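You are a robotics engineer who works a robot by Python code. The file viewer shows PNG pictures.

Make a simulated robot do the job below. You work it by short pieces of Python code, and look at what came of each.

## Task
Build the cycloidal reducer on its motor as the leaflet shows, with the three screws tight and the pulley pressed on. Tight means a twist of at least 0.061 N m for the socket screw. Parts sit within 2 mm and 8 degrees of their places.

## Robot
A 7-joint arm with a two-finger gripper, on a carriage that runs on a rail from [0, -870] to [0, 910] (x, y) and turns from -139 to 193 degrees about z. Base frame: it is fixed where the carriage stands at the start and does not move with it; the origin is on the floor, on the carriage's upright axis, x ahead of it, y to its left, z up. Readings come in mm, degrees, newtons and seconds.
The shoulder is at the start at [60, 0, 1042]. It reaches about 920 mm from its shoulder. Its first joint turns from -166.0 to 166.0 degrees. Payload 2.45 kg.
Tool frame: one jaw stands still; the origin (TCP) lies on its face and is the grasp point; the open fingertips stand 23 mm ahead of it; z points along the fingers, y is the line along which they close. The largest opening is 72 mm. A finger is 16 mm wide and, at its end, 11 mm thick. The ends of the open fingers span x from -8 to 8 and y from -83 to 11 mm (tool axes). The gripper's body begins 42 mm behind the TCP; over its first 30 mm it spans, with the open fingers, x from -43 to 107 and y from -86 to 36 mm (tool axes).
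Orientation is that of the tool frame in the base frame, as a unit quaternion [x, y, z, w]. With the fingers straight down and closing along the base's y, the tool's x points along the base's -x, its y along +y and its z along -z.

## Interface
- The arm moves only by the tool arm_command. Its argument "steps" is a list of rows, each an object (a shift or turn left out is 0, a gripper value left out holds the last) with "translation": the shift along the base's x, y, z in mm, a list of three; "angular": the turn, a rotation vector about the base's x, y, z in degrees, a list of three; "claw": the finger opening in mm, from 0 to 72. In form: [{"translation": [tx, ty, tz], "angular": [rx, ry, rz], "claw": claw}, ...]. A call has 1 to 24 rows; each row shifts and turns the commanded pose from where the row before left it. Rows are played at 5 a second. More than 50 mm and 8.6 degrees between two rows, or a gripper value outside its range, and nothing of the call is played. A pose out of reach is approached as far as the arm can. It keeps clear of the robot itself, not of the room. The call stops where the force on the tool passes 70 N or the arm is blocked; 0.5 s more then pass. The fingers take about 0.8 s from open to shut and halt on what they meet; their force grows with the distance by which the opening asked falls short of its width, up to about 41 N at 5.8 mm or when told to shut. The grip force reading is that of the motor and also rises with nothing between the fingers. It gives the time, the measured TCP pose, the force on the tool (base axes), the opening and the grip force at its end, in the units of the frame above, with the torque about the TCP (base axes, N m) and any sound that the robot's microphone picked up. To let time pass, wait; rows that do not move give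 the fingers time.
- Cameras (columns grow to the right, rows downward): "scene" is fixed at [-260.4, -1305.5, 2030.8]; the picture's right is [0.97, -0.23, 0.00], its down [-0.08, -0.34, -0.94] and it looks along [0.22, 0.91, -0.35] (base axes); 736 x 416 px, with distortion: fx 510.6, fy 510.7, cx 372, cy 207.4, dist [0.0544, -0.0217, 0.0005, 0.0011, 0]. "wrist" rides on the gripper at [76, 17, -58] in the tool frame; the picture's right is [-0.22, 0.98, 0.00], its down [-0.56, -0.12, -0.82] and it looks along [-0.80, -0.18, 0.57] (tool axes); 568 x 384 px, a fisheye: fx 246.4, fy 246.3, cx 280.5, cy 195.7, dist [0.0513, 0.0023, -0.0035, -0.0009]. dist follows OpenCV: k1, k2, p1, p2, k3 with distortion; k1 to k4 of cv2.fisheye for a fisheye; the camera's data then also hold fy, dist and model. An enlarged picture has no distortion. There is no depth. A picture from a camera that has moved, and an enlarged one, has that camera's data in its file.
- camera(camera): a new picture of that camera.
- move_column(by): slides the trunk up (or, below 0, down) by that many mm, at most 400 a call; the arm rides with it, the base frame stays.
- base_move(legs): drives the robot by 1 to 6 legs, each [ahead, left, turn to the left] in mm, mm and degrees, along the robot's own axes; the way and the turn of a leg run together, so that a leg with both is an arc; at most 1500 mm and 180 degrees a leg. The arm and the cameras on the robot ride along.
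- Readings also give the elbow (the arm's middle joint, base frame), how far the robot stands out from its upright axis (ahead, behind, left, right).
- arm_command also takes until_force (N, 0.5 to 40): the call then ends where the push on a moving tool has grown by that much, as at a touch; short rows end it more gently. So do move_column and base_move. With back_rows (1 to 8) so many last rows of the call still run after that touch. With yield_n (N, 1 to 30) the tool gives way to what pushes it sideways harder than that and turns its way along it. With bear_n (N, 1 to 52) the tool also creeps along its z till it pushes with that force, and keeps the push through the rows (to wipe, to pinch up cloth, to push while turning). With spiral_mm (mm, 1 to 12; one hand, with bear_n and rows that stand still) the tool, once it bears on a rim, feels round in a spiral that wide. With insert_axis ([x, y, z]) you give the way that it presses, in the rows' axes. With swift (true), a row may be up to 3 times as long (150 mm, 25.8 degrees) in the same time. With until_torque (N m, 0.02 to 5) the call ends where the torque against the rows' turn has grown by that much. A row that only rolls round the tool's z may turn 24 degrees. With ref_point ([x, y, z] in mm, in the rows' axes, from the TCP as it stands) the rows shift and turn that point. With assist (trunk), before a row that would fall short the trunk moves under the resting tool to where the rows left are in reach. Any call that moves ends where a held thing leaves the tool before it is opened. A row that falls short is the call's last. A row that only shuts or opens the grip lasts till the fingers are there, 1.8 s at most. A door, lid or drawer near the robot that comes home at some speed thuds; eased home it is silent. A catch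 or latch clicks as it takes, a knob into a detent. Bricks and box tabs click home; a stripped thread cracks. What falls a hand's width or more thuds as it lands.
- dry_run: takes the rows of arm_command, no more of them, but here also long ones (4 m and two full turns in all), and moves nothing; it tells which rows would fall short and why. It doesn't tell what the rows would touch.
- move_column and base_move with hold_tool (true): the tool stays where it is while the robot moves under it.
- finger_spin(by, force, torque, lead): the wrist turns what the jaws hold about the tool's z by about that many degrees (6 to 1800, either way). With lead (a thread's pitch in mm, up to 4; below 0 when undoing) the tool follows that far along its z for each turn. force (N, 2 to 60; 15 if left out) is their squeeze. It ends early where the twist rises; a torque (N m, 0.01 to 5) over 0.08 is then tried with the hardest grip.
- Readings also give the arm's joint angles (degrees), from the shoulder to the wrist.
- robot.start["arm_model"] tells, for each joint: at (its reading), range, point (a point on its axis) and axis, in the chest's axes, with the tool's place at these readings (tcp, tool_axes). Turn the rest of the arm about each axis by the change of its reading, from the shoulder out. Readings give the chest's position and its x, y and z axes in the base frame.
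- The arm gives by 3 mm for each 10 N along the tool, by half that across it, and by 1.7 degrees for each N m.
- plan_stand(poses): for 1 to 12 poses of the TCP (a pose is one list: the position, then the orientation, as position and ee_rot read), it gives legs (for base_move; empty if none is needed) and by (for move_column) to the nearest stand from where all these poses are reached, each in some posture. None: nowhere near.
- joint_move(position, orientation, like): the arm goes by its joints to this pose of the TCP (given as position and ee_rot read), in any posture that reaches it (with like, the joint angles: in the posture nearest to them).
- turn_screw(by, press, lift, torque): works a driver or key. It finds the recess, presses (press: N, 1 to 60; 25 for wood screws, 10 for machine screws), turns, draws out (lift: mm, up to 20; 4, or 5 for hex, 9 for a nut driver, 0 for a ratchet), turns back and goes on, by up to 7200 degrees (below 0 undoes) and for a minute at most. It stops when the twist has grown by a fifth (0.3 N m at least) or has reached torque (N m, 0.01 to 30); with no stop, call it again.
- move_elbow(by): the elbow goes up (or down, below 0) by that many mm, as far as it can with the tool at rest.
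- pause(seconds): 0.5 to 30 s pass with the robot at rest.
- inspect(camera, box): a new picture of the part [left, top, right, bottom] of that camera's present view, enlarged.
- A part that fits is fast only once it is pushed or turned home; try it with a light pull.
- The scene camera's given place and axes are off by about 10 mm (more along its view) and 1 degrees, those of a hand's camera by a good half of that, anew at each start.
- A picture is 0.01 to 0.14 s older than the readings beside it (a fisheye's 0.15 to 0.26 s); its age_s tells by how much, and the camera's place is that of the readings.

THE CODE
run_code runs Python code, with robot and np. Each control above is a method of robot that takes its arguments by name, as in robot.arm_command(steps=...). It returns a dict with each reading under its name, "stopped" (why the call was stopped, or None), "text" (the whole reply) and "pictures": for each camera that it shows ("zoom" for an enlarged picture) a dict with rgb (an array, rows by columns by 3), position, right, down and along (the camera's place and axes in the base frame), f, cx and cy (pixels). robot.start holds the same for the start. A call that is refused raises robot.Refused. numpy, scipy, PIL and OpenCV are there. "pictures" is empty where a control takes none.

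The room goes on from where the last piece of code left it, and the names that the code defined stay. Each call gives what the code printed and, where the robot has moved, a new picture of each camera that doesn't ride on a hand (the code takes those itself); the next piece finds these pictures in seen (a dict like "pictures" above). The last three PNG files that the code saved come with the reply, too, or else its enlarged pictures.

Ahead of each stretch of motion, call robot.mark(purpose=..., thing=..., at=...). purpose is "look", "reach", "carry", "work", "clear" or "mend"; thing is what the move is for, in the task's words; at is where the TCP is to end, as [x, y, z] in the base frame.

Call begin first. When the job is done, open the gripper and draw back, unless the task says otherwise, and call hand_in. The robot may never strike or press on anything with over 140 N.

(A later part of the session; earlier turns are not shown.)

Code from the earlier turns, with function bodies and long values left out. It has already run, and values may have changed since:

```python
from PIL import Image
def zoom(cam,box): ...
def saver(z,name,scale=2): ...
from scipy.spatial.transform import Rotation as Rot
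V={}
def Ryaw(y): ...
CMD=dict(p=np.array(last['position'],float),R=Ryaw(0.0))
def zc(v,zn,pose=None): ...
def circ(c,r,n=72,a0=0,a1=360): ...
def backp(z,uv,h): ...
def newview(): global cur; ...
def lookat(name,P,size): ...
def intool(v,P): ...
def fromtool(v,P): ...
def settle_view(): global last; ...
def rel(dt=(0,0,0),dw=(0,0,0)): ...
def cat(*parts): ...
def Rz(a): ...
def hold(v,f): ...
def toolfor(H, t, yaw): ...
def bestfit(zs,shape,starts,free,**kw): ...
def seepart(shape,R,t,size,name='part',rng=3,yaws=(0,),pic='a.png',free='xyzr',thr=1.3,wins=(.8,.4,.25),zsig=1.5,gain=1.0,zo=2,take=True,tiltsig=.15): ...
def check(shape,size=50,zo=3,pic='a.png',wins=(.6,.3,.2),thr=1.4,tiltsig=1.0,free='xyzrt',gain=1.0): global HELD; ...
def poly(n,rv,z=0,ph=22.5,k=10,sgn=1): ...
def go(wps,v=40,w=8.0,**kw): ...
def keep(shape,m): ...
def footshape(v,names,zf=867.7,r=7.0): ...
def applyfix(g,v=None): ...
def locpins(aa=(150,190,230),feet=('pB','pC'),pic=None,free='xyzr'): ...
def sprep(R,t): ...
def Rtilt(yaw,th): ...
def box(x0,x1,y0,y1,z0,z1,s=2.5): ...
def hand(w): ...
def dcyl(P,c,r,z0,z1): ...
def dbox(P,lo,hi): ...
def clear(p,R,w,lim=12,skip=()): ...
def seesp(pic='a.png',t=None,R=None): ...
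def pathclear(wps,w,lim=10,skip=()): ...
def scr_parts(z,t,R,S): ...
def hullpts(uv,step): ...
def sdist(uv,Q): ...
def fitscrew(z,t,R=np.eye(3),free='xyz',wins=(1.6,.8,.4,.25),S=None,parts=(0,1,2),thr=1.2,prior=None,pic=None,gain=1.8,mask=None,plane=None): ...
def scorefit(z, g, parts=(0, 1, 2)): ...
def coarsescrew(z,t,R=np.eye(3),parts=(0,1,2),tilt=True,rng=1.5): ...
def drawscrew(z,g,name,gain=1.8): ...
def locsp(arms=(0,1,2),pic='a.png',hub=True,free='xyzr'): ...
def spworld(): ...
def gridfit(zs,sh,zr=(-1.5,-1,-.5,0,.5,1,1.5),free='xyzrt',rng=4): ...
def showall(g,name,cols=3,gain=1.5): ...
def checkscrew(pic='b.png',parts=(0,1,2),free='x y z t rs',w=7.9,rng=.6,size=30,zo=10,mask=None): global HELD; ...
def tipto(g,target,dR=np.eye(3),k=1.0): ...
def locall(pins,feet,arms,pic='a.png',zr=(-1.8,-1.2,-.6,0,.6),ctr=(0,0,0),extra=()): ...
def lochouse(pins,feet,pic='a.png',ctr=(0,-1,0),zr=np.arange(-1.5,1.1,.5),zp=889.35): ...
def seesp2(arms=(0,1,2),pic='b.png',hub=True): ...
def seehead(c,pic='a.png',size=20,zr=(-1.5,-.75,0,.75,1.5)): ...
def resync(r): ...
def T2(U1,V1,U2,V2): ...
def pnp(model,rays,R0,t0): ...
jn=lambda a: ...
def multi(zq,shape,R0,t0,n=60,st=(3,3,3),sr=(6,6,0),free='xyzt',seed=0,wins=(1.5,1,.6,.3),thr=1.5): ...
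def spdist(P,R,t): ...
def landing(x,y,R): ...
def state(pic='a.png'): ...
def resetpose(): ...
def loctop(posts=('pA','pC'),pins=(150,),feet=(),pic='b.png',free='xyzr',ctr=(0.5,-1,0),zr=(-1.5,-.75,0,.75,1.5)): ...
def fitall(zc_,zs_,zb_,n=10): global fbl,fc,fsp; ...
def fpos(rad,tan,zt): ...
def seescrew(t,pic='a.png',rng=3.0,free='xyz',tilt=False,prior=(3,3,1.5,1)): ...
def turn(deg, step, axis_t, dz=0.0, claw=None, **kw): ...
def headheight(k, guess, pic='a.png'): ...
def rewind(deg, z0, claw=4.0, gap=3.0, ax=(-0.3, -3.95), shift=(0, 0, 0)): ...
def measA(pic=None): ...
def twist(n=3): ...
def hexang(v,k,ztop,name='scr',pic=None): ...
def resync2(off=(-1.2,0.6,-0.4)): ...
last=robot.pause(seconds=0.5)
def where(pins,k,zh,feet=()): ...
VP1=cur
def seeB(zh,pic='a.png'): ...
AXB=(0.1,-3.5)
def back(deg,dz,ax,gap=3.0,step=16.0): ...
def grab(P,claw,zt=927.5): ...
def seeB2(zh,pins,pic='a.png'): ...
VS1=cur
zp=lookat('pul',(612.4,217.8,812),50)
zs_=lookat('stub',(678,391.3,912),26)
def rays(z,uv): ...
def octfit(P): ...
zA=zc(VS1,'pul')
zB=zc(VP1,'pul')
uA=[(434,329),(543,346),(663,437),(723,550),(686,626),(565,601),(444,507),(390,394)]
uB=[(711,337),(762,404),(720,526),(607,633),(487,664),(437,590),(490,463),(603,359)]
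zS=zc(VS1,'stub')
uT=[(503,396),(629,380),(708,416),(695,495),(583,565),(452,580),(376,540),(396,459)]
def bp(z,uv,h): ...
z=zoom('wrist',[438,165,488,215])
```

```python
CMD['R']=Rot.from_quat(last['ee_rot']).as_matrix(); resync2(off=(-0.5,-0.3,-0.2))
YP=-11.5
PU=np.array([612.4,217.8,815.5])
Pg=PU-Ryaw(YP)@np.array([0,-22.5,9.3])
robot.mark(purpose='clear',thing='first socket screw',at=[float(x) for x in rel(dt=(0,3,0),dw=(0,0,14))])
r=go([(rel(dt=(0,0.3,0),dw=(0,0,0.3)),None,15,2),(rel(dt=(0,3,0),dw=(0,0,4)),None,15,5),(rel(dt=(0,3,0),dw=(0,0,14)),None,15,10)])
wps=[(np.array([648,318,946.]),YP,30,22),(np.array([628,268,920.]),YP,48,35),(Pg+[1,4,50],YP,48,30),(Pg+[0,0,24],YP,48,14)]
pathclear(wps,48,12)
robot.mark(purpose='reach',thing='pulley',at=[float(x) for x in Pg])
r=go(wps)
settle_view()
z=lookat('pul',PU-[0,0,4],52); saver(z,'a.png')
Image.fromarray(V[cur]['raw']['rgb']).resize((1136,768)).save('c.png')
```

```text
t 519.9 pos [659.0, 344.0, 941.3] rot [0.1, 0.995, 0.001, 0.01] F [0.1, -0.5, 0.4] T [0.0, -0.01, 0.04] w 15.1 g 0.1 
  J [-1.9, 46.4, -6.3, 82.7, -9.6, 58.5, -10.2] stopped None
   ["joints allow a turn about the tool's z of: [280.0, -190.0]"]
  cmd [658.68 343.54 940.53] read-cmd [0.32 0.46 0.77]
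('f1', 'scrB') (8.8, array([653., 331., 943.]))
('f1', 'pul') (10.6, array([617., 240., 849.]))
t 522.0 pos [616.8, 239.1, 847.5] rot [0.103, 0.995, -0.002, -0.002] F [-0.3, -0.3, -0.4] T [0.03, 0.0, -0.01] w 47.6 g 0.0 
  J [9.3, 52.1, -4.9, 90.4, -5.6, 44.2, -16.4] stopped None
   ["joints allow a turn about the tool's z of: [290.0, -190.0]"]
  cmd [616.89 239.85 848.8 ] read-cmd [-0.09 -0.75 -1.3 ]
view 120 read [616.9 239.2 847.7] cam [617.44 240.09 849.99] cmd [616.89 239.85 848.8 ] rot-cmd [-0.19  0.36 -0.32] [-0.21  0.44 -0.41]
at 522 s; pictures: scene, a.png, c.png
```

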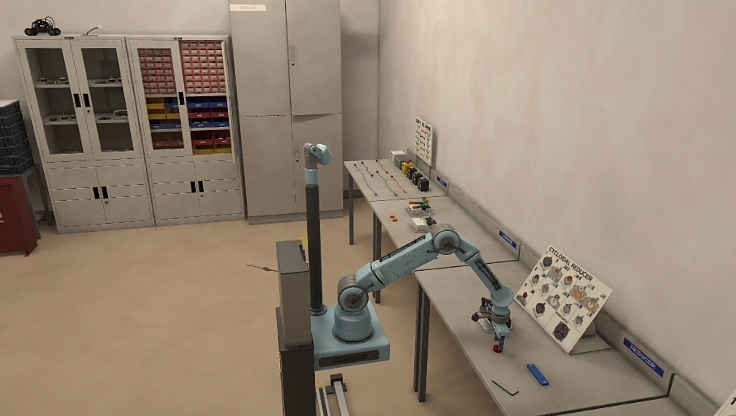

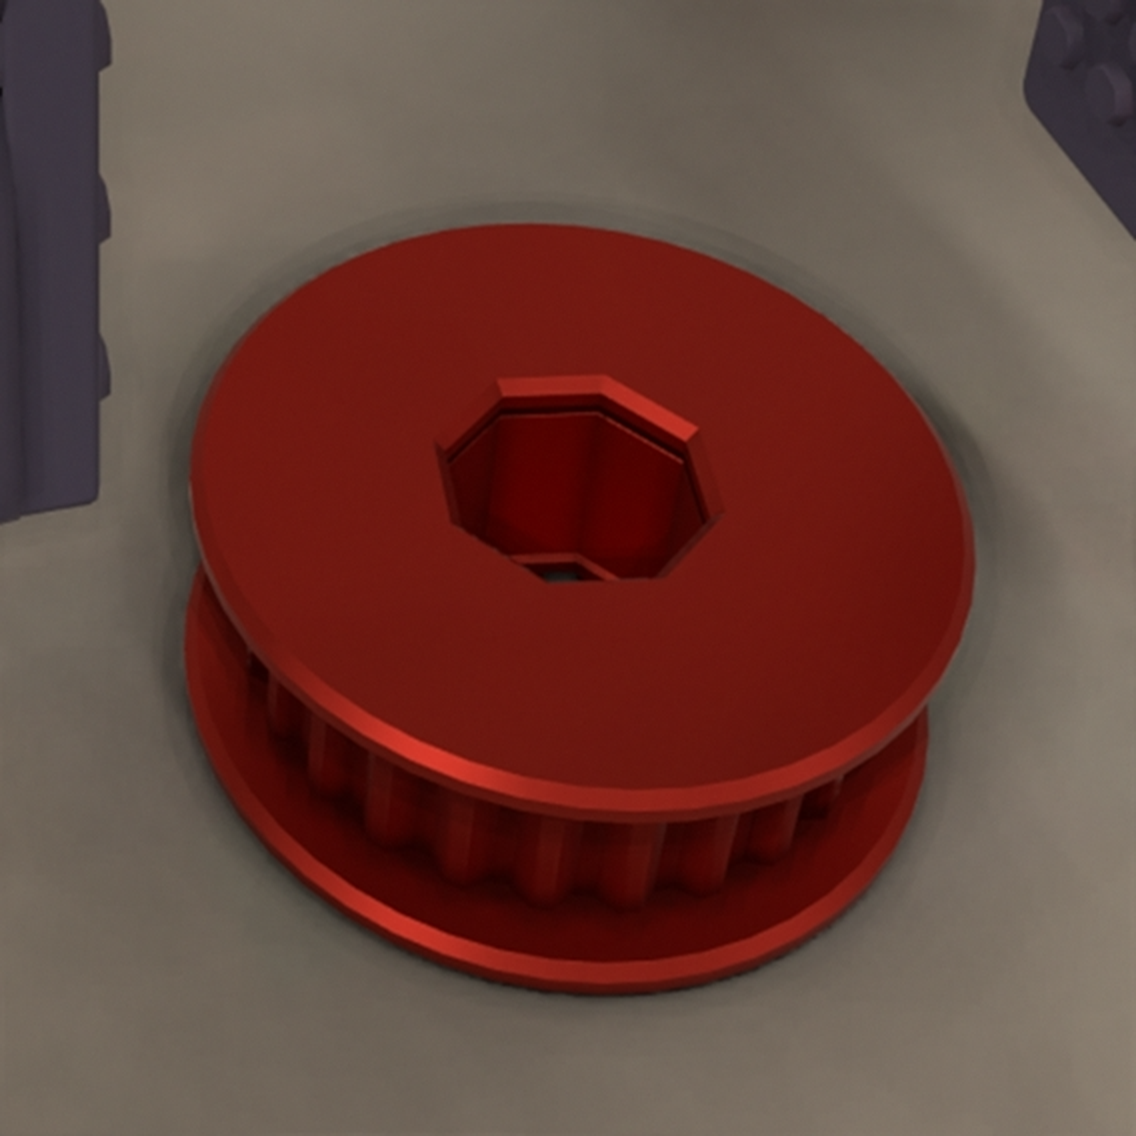

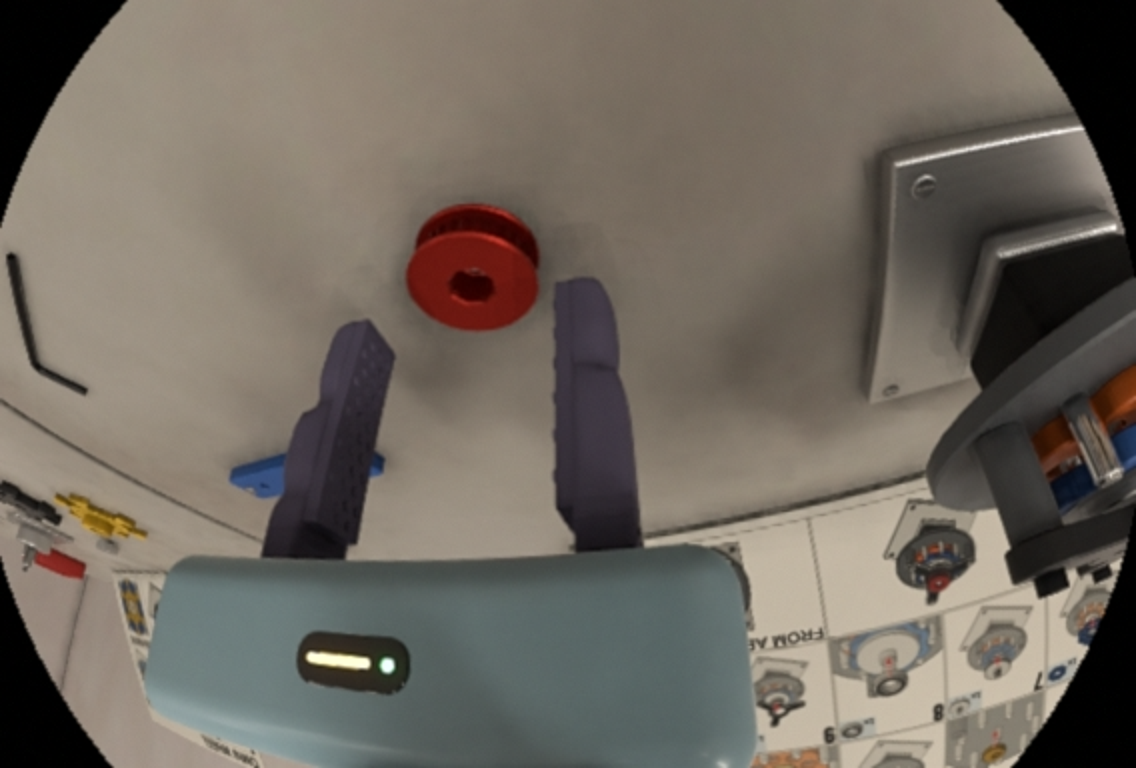

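```python
z=zc(cur,'pul')
uP=[(496,380),(606,373),(697,426),(722,512),(662,578),(546,584),(453,526),(435,443)]
c,rr,ph,res=octfit(bp(z,uP,815.5)); print(c,rr,ph,res)
c3=np.r_[c,815.5]
# near side: top face's edge, rim's upper edge, lower flange's edges
pts={'top':[(640,790),(450,757),(330,690),(850,737)],'rimU':[(640,812),(450,778),(330,710),(850,757)],'rimL':[(640,822),(450,787)],'lowTop':[(610,962),(420,925),(800,918)],'lowRim':[(610,983),(420,944),(800,938)],'far':[(530,223),(700,255),(350,258),(192,480),(975,560)]}
for k,u in pts.items():
    for h in ((815.5,) if k=='top' else (815.5,815.0,814.5) if k in('rimU','rimL','far') else (803.5,803,802.5,802)):
        print(k,h,np.linalg.norm(bp(z,u,h)[:,:2]-c,axis=1))
```

```text
[611.4  216.55] [6.85 7.06 6.92 6.71 6.79 6.89 6.84 6.69] 1.4889858227121875 [-0.12 -0.94  0.9  -0.54 -0.7  -0.8   0.88  1.32]
top 815.5 [17.4  17.53 17.49 17.44]
rimU 815.5 [18.47 18.52 18.3  18.19]
rimU 815.0 [18.1  18.15 17.97 17.94]
rimU 814.5 [17.74 17.77 17.65 17.7 ]
rimL 815.5 [18.96 18.95]
rimL 815.0 [18.59 18.57]
rimL 814.5 [18.22 18.2 ]
lowTop 803.5 [17.37 17.49 17.59]
lowTop 803 [17.04 17.16 17.37]
lowTop 802.5 [16.71 16.82 17.16]
lowTop 802 [16.37 16.49 16.95]
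lowRim 803.5 [18.39 18.39 18.36]
lowRim 803 [18.07 18.05 18.14]
lowRim 802.5 [17.74 17.72 17.91]
lowRim 802 [17.41 17.39 17.7 ]
far 815.5 [17.44 17.26 17.5  17.93 17.9 ]
far 815.0 [17.99 17.81 17.92 17.9  17.98]
far 814.5 [18.55 18.37 18.35 17.88 18.08]
at 522 s; pictures: none, as the robot has not moved
```

```python
PUL=cat(circ((0,0,0),17.47,90),poly(8,6.85,0,ph=0,k=8),circ((0,0,-12.0),17.47,30,115,225),circ((0,0,-12.55),18.0,30,115,225),circ((0,0,-0.55),18.0,30,115,225))
f=seepart(PUL,Rz(1.4),c3,52,name='pul',take=False,rng=1.5,wins=(.4,.3,.2),zsig=1.0,gain=1.3)
h=intool(cur,f['t'])
p1=rel(dt=(h[0],h[1]+21.5,h[2]-9.3-3))
r=go([(rel(dt=(h[0],h[1]+21.5,8)),None,48,8),(p1,None,48,6)])
settle_view()
f=seepart(PUL,f['R'],f['t'],52,name='pul',rng=3,wins=(.5,.3,.2),zsig=1.0,gain=1.3,pic='b.png',zo=4)
```

```text
best fit t [611.66 216.34 815.18] tilt [0. 0.] yaw 1.72 in 222 / 236 rms 0.055 [160. 160. 160.  59. 160. 158.]
  in tool [  0.39 -23.78  33.78] yaw rel 13.59
t 523.7 pos [617.3, 237.9, 827.3] rot [0.103, 0.995, -0.002, -0.002] F [-0.1, -0.3, -0.5] T [0.0, -0.01, 0.03] w 47.6 g 0.0 
  J [9.7, 54.3, -4.6, 90.2, -4.9, 41.8, -16.0] stopped None
   ["joints allow a turn about the tool's z of: [280.0, -190.0]"]
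  cmd [616.05 237.69 827.32] read-cmd [ 1.25  0.21 -0.02]
view 121 read [617.2 237.8 827.7] cam [618.03 238.3  828.75] cmd [616.05 237.69 827.32] rot-cmd [-0.19  0.36 -0.32] [-0.23  0.32 -0.46]
best fit t [612.47 217.15 815.88] tilt [0. 0.] yaw 1.11 in 217 / 240 rms 0.050 [ 38. 166. 166. 166. 166. 166.]
  in tool [  0.66 -21.45  12.45] yaw rel 13.00
at 524 s; pictures: scene, a.png, b.png
```

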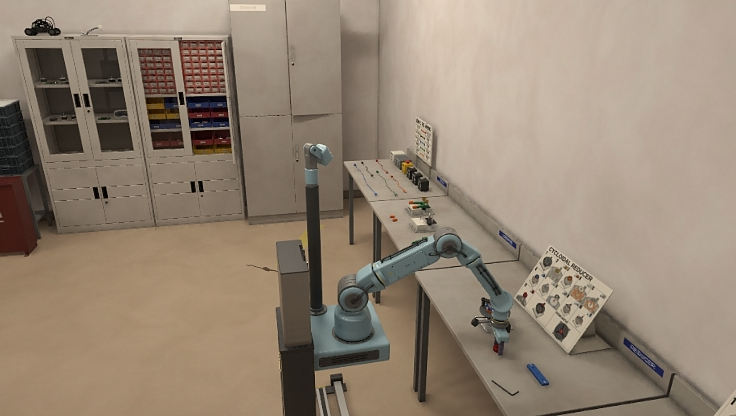

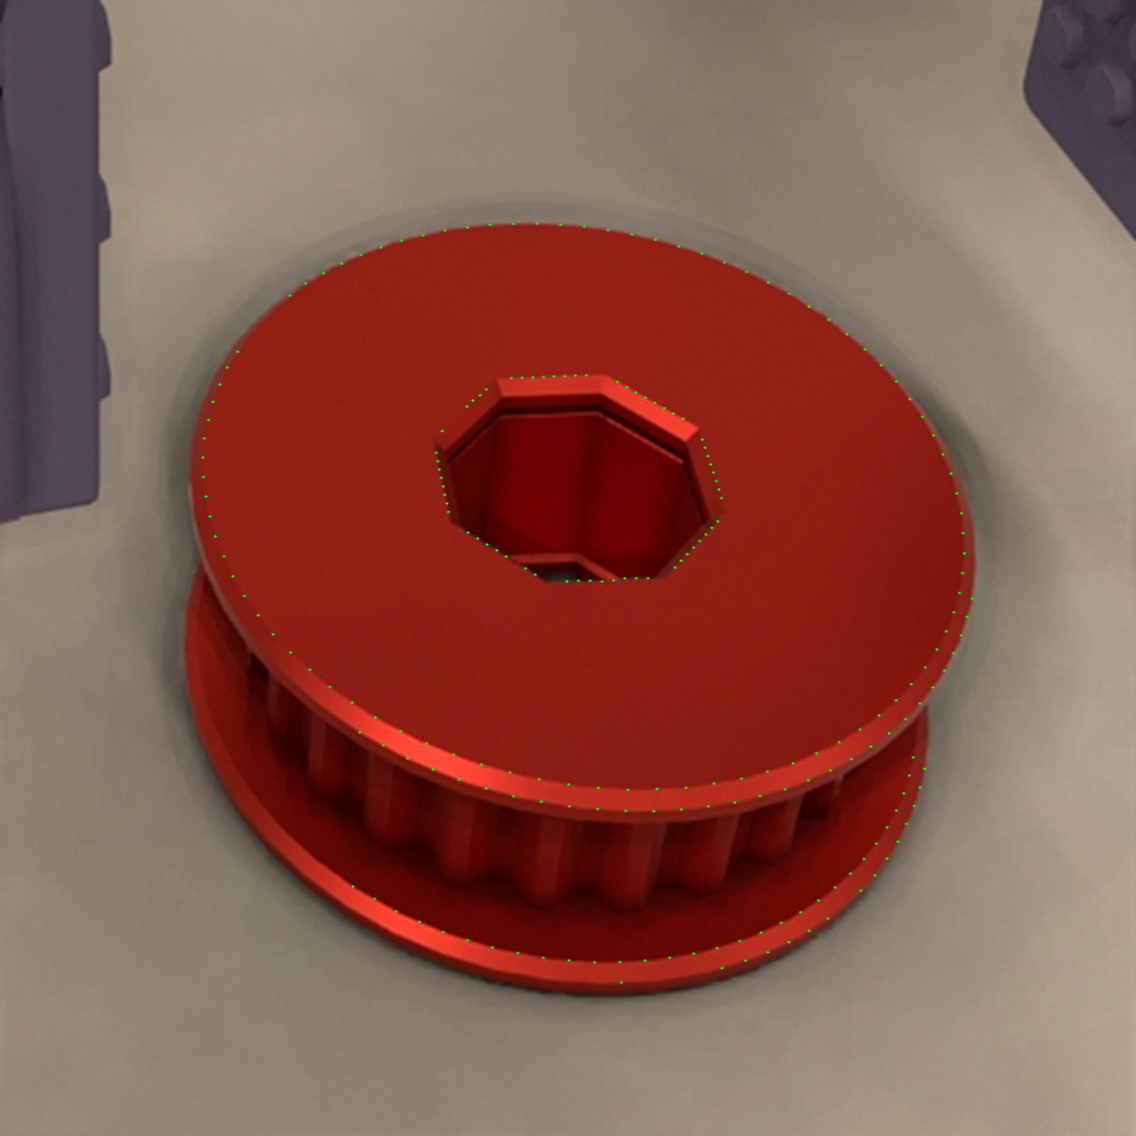

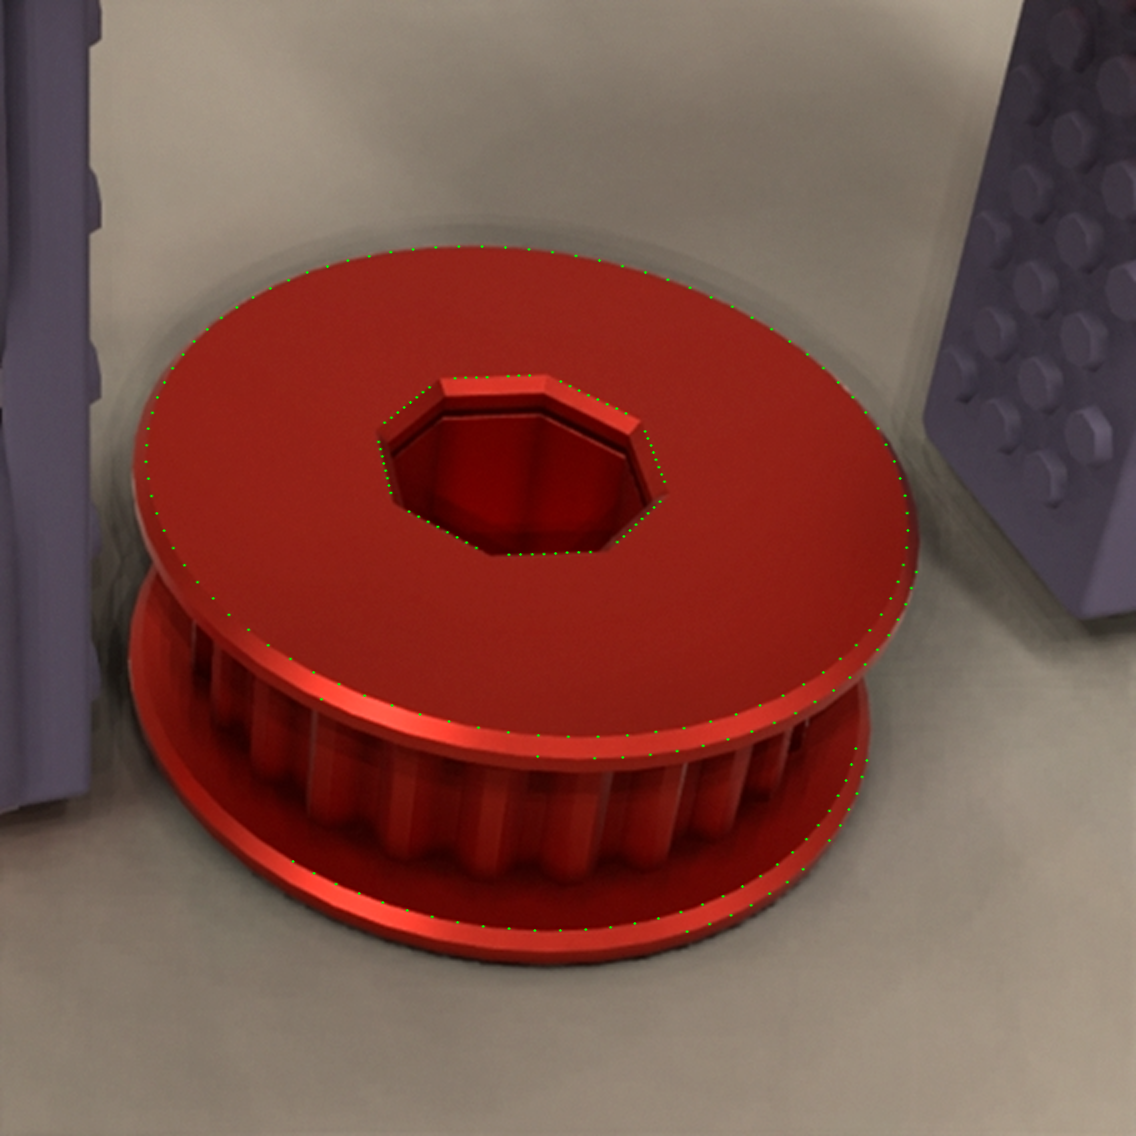

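```python
h=intool(cur,f['t'])
p1=rel(dt=(h[0]*.6,h[1]+18.6,3.1))
r=go([(p1,None,48,2.3)],until_force=4)
r=go([(CMD['p'].copy(),None,30,2),(CMD['p'].copy(),None,None,2)])
settle_view()
f=seepart(PUL,f['R'],fromtool(cur,(0.2,-17.3,9.4)),52,name='pul',rng=2.5,wins=(.5,.3,.2),zsig=1.0,gain=1.3,pic='b.png',zo=4,free='xyzrt',tiltsig=1.0)
HELD=hold(cur,f)
```

```text
t 525.1 pos [617.3, 234.1, 825.0] rot [0.103, 0.995, -0.002, -0.003] F [0.0, 0.3, 0.4] T [0.0, -0.02, -0.01] w 47.6 g 0.1 
  J [10.1, 54.6, -4.5, 90.2, -4.8, 41.5, -16.2] stopped None
   ["joints allow a turn about the tool's z of: [280.0, -190.0]"]
  cmd [615.09 234.98 824.22] read-cmd [ 2.21 -0.88  0.78]
t 526.2 pos [617.3, 234.2, 824.9] rot [0.103, 0.995, -0.002, -0.002] F [-0.8, -0.1, -0.5] T [0.02, -0.01, -0.01] w 34.6 g 35.6 
  J [10.1, 54.7, -4.5, 90.2, -4.8, 41.4, -16.2] stopped None
   ['mean force: [0.14, -0.15, 0.01]', "joints allow a turn about the tool's z of: [280.0, -190.0]"]
  cmd [615.09 234.98 824.22] read-cmd [ 2.21 -0.78  0.68]
view 122 read [617.3 234.2 824.9] cam [617.82 235.78 823.53] cmd [615.09 234.98 824.22] rot-cmd [-0.21  0.25 -0.32] [-0.3   0.45 -0.43]
best fit t [613.1  217.9  815.43] tilt [ 0.03 -0.02] yaw 1.01 in 204 / 232 rms 0.051 [155. 155. 154. 154.  78. 154.]
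  in tool [  0.81 -17.59   8.89] yaw rel 12.88
in hand [  0.81 -17.59   8.89] yaw rel 12.883055422069669
at 527 s; pictures: scene, b.png
```

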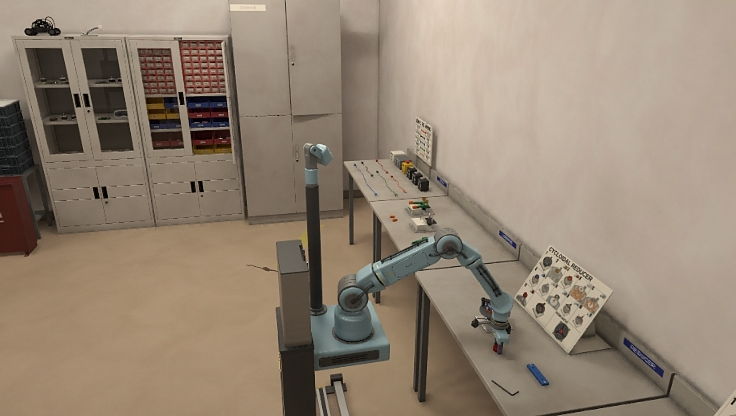

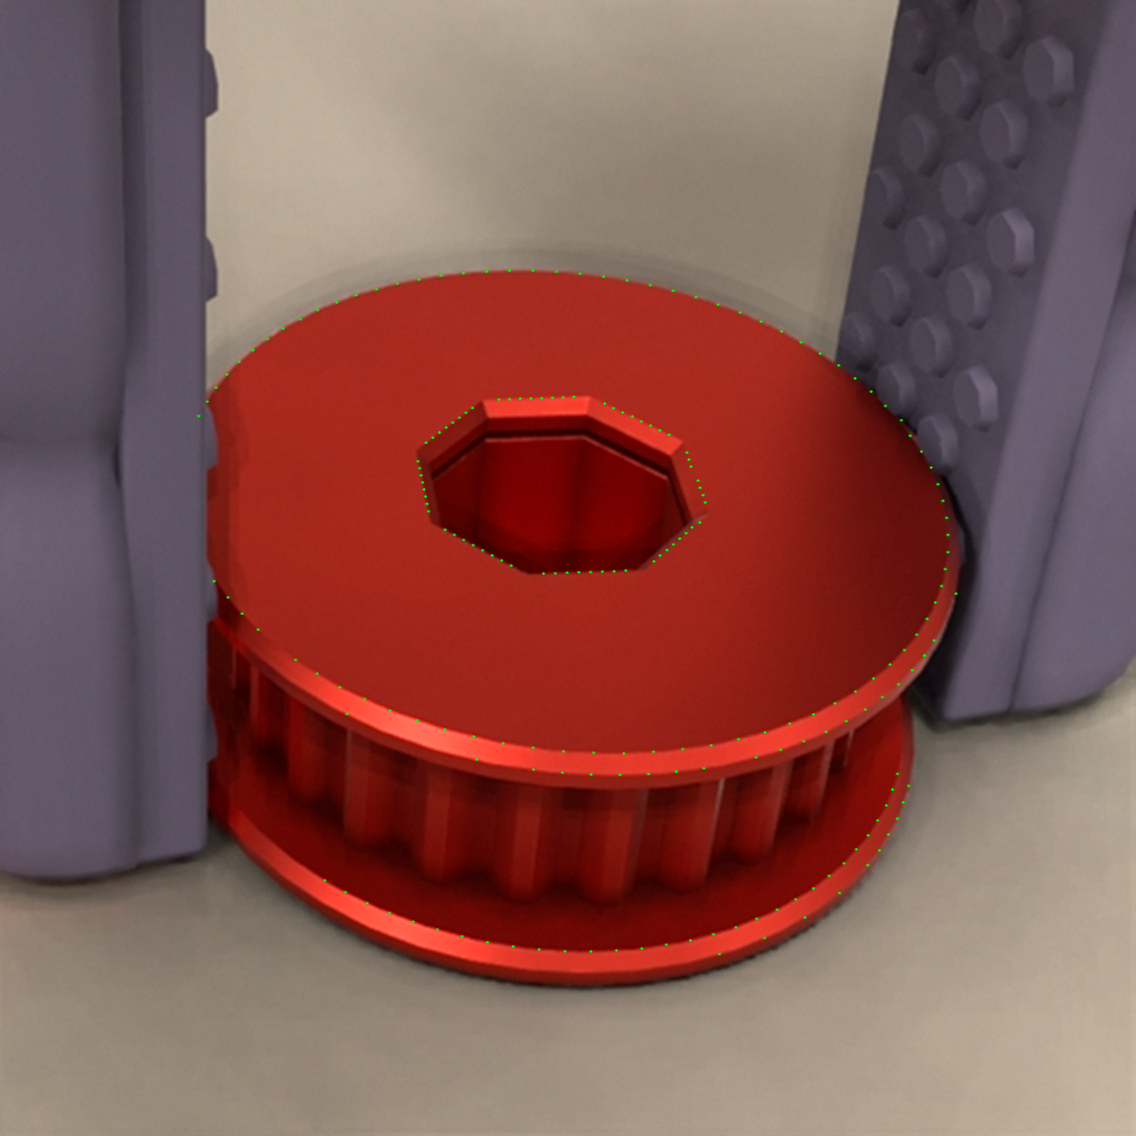

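```python
ST=np.array([678.0,391.5,915.0])
Ph,yw=toolfor(HELD,ST+[0,0,14+3.5],22.7); yw+=0.35; Ph=Ph+[-1.2,-0.9,-0.6]; print(Ph,yw)
wps=[(rel(dw=(0,0,10)),None,None,10),(np.array([618,243,875.]),YP+3,None,30),(np.array([632,285,935.]),YP+10,None,35),(np.array([657,360,957.]),yw-3,None,35),(Ph+[-1,-4,11],yw,None,22),(Ph,yw,None,6)]
pathclear(wps,35,14)
robot.mark(purpose='carry',thing='pulley',at=[float(x) for x in Ph-[0,0,3.5]])
r=go(wps)
settle_view()
Image.fromarray(V[cur]['raw']['rgb']).resize((1136,768)).save('c.png')
g=locall((150,190,230),('pC','pB'),(1,2),pic='a.png',ctr=(0,-1,0))
f=check(PUL,52,pic='b.png',gain=1.3)
print('bottom - stub',f['t']-f['R'][:,2]*14-ST,'yaw',f['yaw'])
```

```text
[674.59 408.07 940.79] 10.168581521401409
('f1', 'pul') (-1.1, array([615., 235., 834.]))
('f2', 'pul') (-0.9, array([615., 235., 834.]))
('f1', 'table') (9.7, array([615., 235., 834.]))
('f2', 'table') (9.7, array([615., 235., 834.]))
('f1', 'stub') (11.2, array([675., 408., 941.]))
('f2', 'stub') (12.4, array([675., 408., 941.]))
t 530.0 pos [675.2, 408.0, 940.8] rot [-0.083, 0.997, -0.004, -0.001] F [0.7, 0.1, -1.3] T [0.01, 0.01, -0.01] w 34.6 g 35.4 
  J [-4.9, 49.1, -1.0, 76.7, -16.9, 63.7, -22.6] stopped None
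   ["joints allow a turn about the tool's z of: [290.0, -170.0]"]
  cmd [674.59 408.07 940.79] read-cmd [ 0.61 -0.07  0.01]
view 123 read [675.  408.3 941. ] cam [674.68 408.01 941.05] cmd [674.59 408.07 940.79] rot-cmd [-0.47  0.07 -0.65] [-0.56  0.23 -0.66]
best fit t [677.58 390.   895.11] tilt [-0.24 -0.86] yaw -0.29 in 261 / 317 rms 0.050 [200. 200. 199. 198. 200.]
seen at [-0.6  -1.54  0.1 ]
  tool [676.04 409.48 941.04] cmd-true [-1.45 -1.41 -0.25]
best fit t [678.04 391.99 932.23] tilt [0.47 0.68] yaw 22.63 in 199 / 226 rms 0.056 [147.]
in hand [  0.85 -17.56   8.85] yaw rel 12.822531241565759
bottom - stub [-0.16  0.53  3.24] yaw 22.630162712387694
at 530 s; pictures: scene, c.png, a.png, b.png
```

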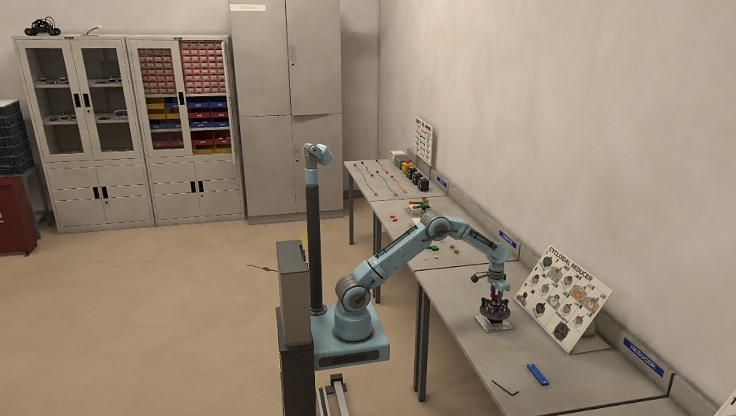

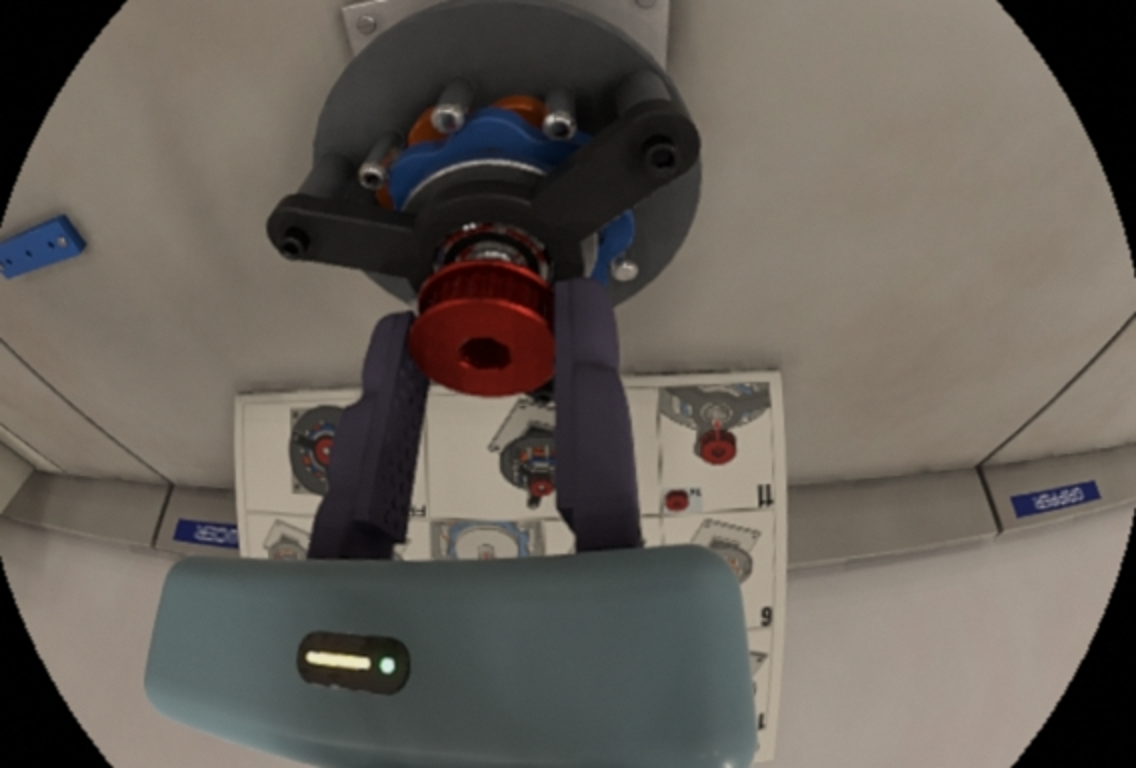

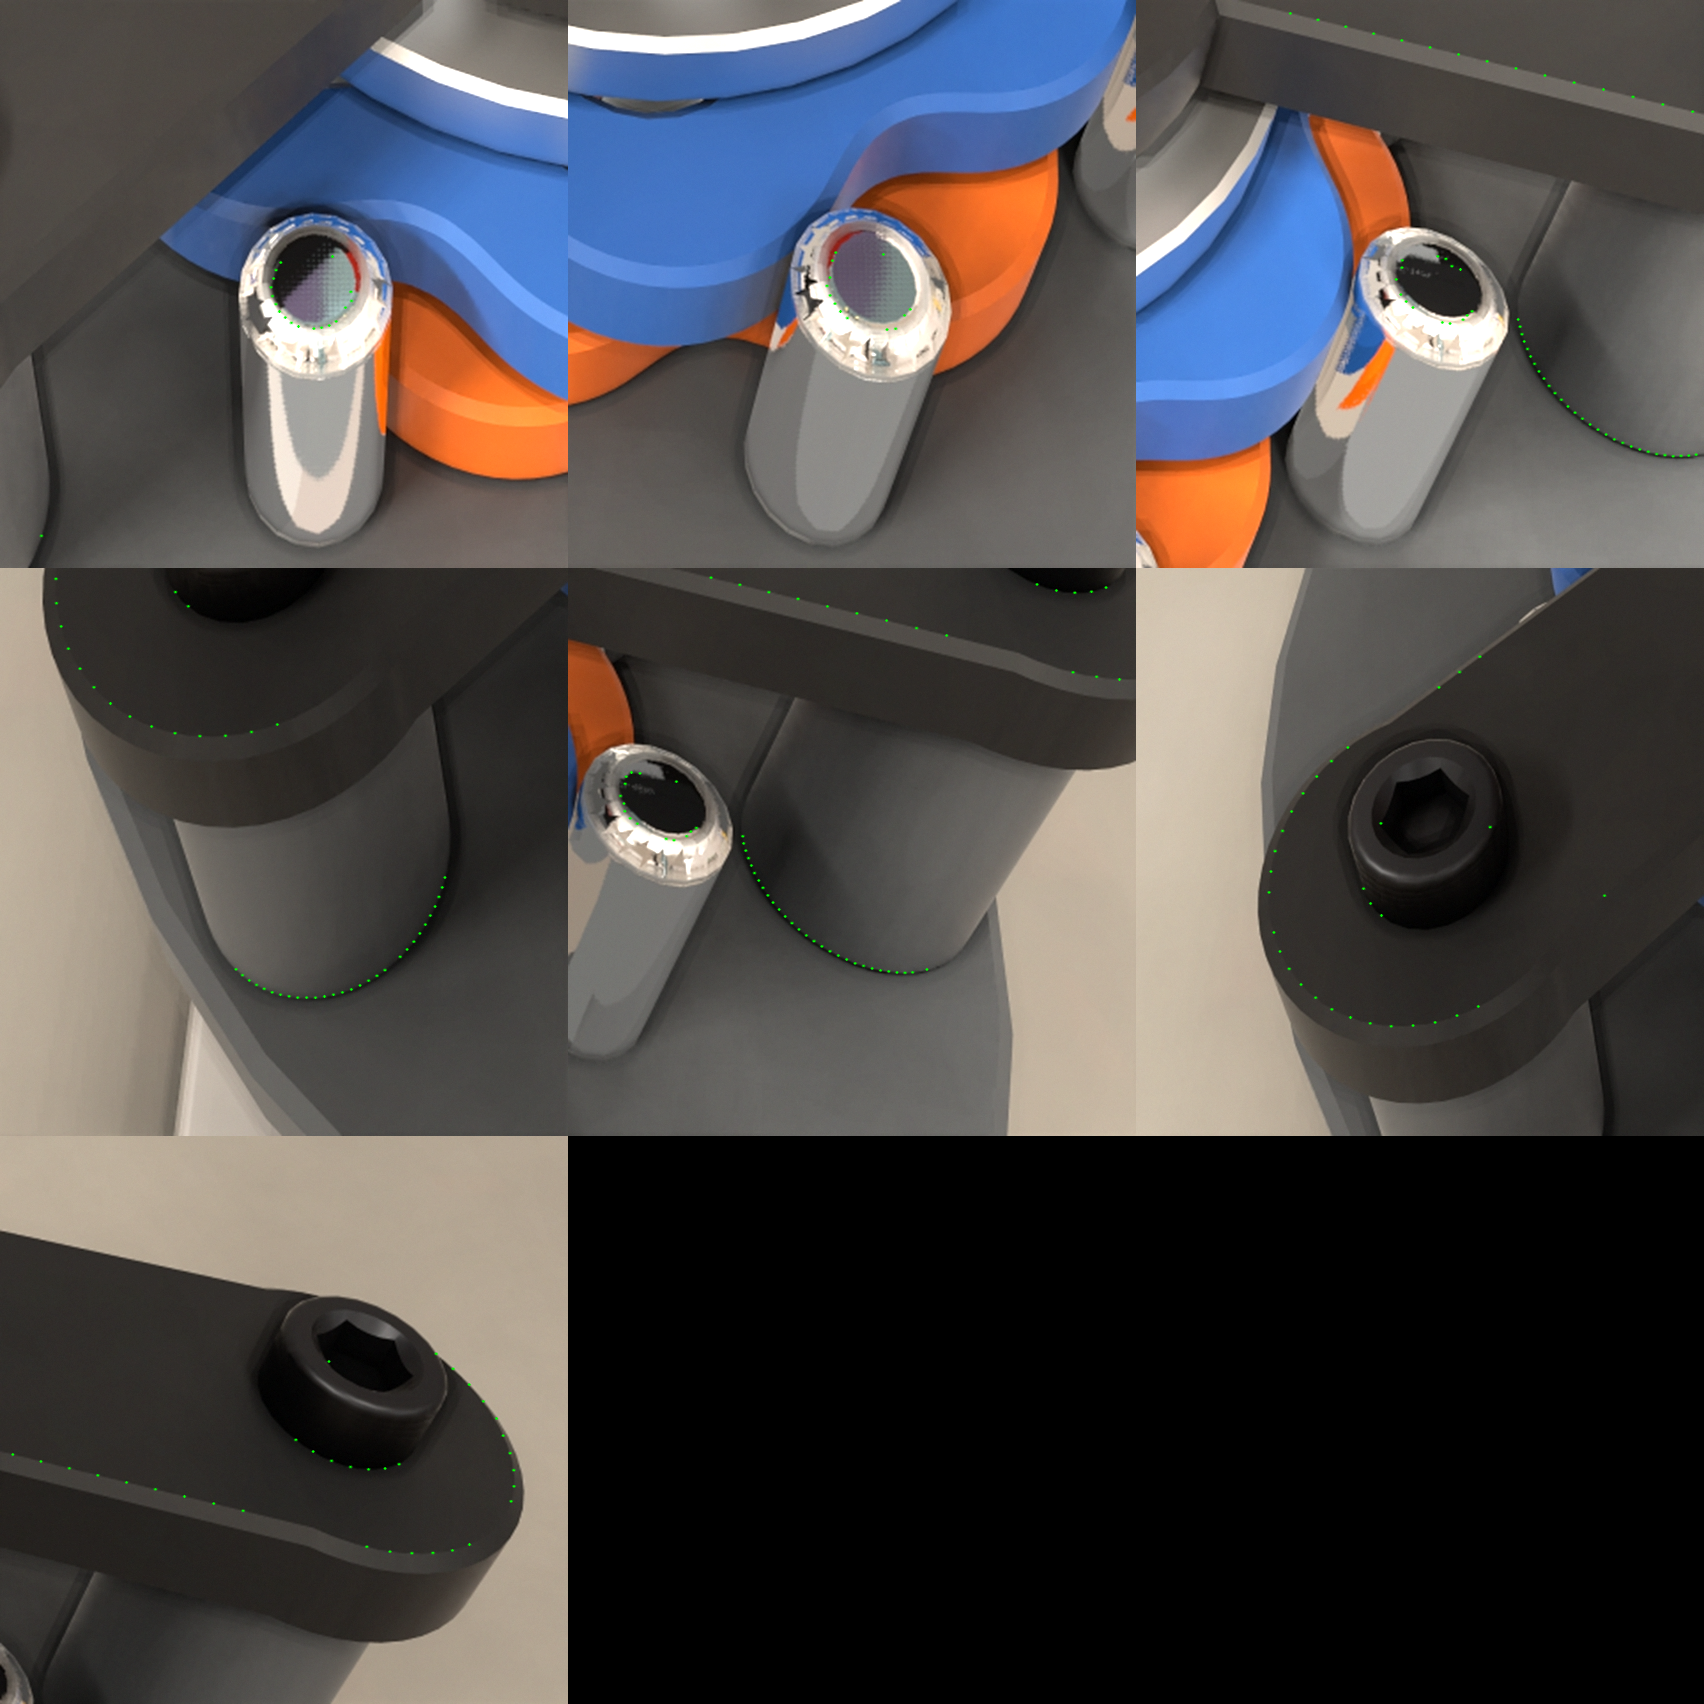

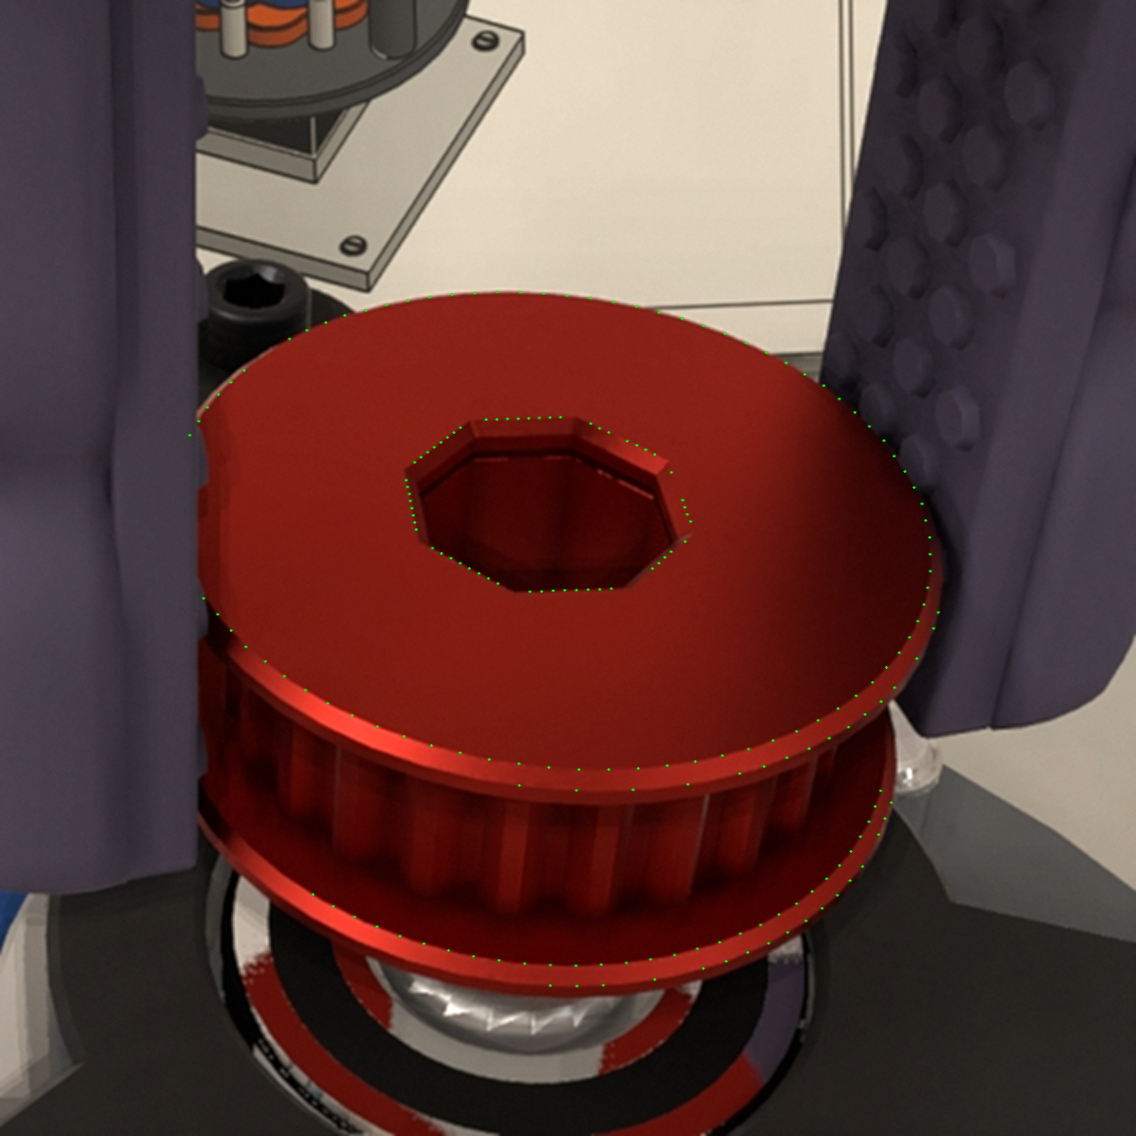

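```python
robot.mark(purpose='work',thing='pulley',at=[float(x) for x in rel(dw=(0,0,-14.5))])
r=go([(rel(dw=(0,-0.1,-6)),None,None,1.0),(rel(dw=(0,-0.1,-14.5)),None,None,1.2)],until_force=8)
settle_view()
def seeP(pic='b.png'):
    g=lochouse((150,190,230,70),('pC','pB'),pic=None,ctr=(-0.5,-1.3,0),zr=np.arange(-1.5,1.6,.75))
    f=check(PUL,52,pic=pic,gain=1.3)
    print('bottom - stub',f['t']-f['R'][:,2]*14-ST,'top z',f['t'][2],'yaw',f['yaw']); return f
f=seeP()
```

```text
t 533.8 pos [676.1, 407.2, 925.7] rot [-0.083, 0.997, -0.004, -0.001] F [0.0, -0.2, 0.4] T [0.03, -0.02, -0.01] w 34.6 g 35.8 
  J [-4.8, 50.3, -1.0, 77.0, -16.4, 61.8, -22.0] stopped None
   ["joints allow a turn about the tool's z of: [290.0, -170.0]"]
  cmd [674.59 407.97 926.29] read-cmd [ 1.51 -0.77 -0.59]
view 124 read [676.1 407.2 925.7] cam [675.69 407.66 926.88] cmd [674.59 407.97 926.29] rot-cmd [-0.47  0.07 -0.65] [-0.56  0.12 -0.62]
best fit t [678.03 389.46 895.3 ] tilt [ 0.24 -0.07] yaw -0.10 in 158 / 220 rms 0.042 [128. 128. 128. 128. 130.]
seen at [-0.15 -2.07  0.29]
  tool [676.05 409.63 925.93] cmd-true [-1.46 -1.66  0.37] yaw 9.629248495577588
best fit t [678.13 392.07 917.3 ] tilt [-0.3   0.04] yaw 22.71 in 189 / 226 rms 0.055 [139.]
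in hand [  0.85 -17.55   8.85] yaw rel 13.081407703670607
bottom - stub [  0.15   0.5  -11.7 ] top z 917.3012135102604 yaw 22.710656199248195
at 534 s; pictures: scene, b.png
```

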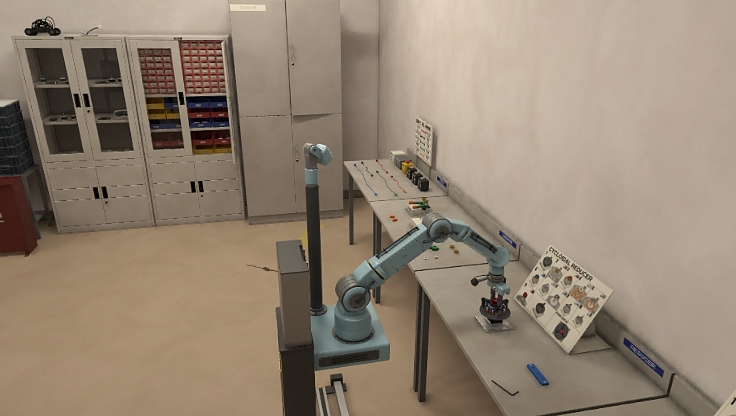

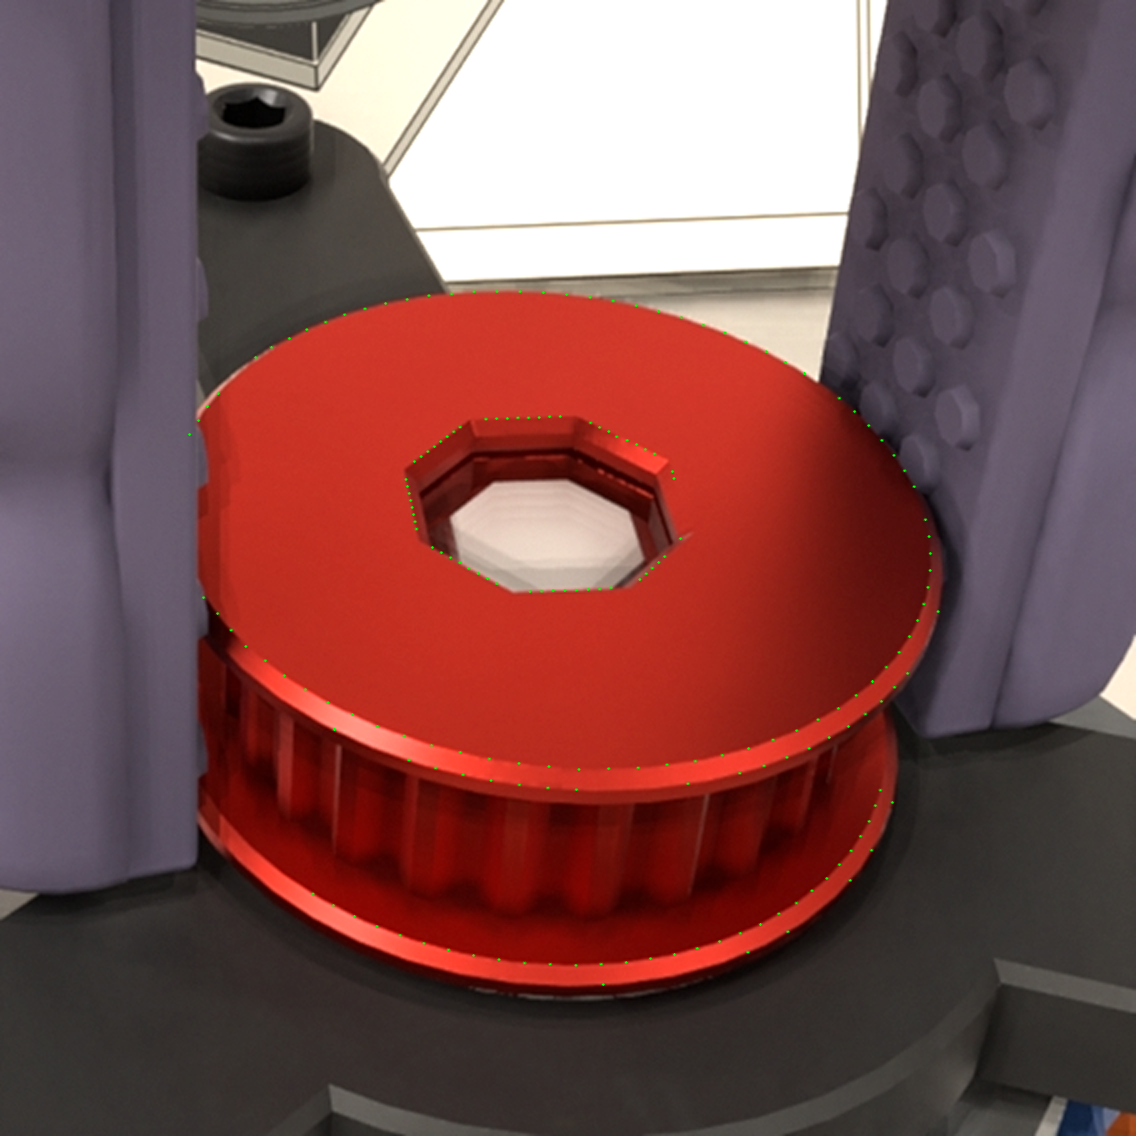

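```python
def stubdepth(f,name='held'):
    z=zc(cur,name); best=None
    sh=poly(8,4.66,0,ph=0,k=10)
    st=[(f['R'],f['t']-f['R'][:,2]*d) for d in (1.5,2,2.5,3,3.5,4)]
    q=bestfit(z,sh,st,'xyr',wins=(.5,.3,.2),thr=1.5)
    ray=q['t']-z['position']; h=ray[:2]/np.linalg.norm(ray[:2]); s=np.dot(f['t'][:2]-z['position'][:2],h)/np.dot(ray[:2],h); P=z['position']+ray*s
    print('stub top under pulley top by %.2f'%(f['t'][2]-P[2]),'side',(P-f['t'])[:2],'yaw',q['yaw']); return P
stubdepth(f)
Z0=CMD['p'].copy()
r=go([(Z0.copy(),None,24,1),(Z0+[0,0,-12],None,24,1.0)],until_force=30)
settle_view(); print(last['contact_force'],last['torque'])
f=seeP(); stubdepth(f)
```

```text
best fit t [677.76 391.93 915.3 ] tilt [-0.3   0.04] yaw 22.25 in 70 / 70 rms 0.027 [29. 64. 62. 23. 26. 22.]
stub top under pulley top by 2.26 side [-0.06 -0.22] yaw 22.24898552869845
t 537.2 pos [675.5, 406.9, 924.6] rot [-0.084, 0.996, -0.008, 0.003] F [0.5, 0.7, 23.1] T [-0.29, 0.03, -0.01] w 34.6 g 35.4 
  J [-5.1, 50.4, -1.2, 77.2, -16.4, 61.0, -21.4] stopped None
   ["joints allow a turn about the tool's z of: [290.0, -170.0]", 'heard: snap']
  cmd [674.59 407.97 914.29] read-cmd [ 0.91 -1.07 10.31]
view 125 read [675.5 406.9 924.5] cam [676.63 407.22 924.97] cmd [674.59 407.97 914.29] rot-cmd [-0.88 -0.42 -0.53] [-1.09 -0.52 -0.62]
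[-1.1, 1.2, 23.0] [-0.25, 0.02, -0.02]
best fit t [678.15 389.16 894.46] tilt [ 0.2  -0.04] yaw 0.02 in 150 / 214 rms 0.043 [123. 123. 122. 124. 107.]
seen at [-0.03 -2.38 -0.55]
  tool [676.12 409.55 925.22] cmd-true [ -1.53  -1.58 -10.93] yaw 9.58168142329932
best fit t [678.37 391.8  916.96] tilt [-0.17  0.11] yaw 22.38 in 187 / 230 rms 0.052 [141.]
in hand [  0.77 -17.69   8.65] yaw rel 12.799068799581372
bottom - stub [  0.36   0.25 -12.04] top z 916.9578299695091 yaw 22.380750222880692
best fit t [678.17 391.8  914.96] tilt [-0.17  0.11] yaw 22.48 in 70 / 70 rms 0.045 [43. 57. 53. 22. 24. 21.]
stub top under pulley top by 2.15 side [-0.01 -0.05] yaw 22.47562412871501
at 538 s; pictures: scene, b.png
```

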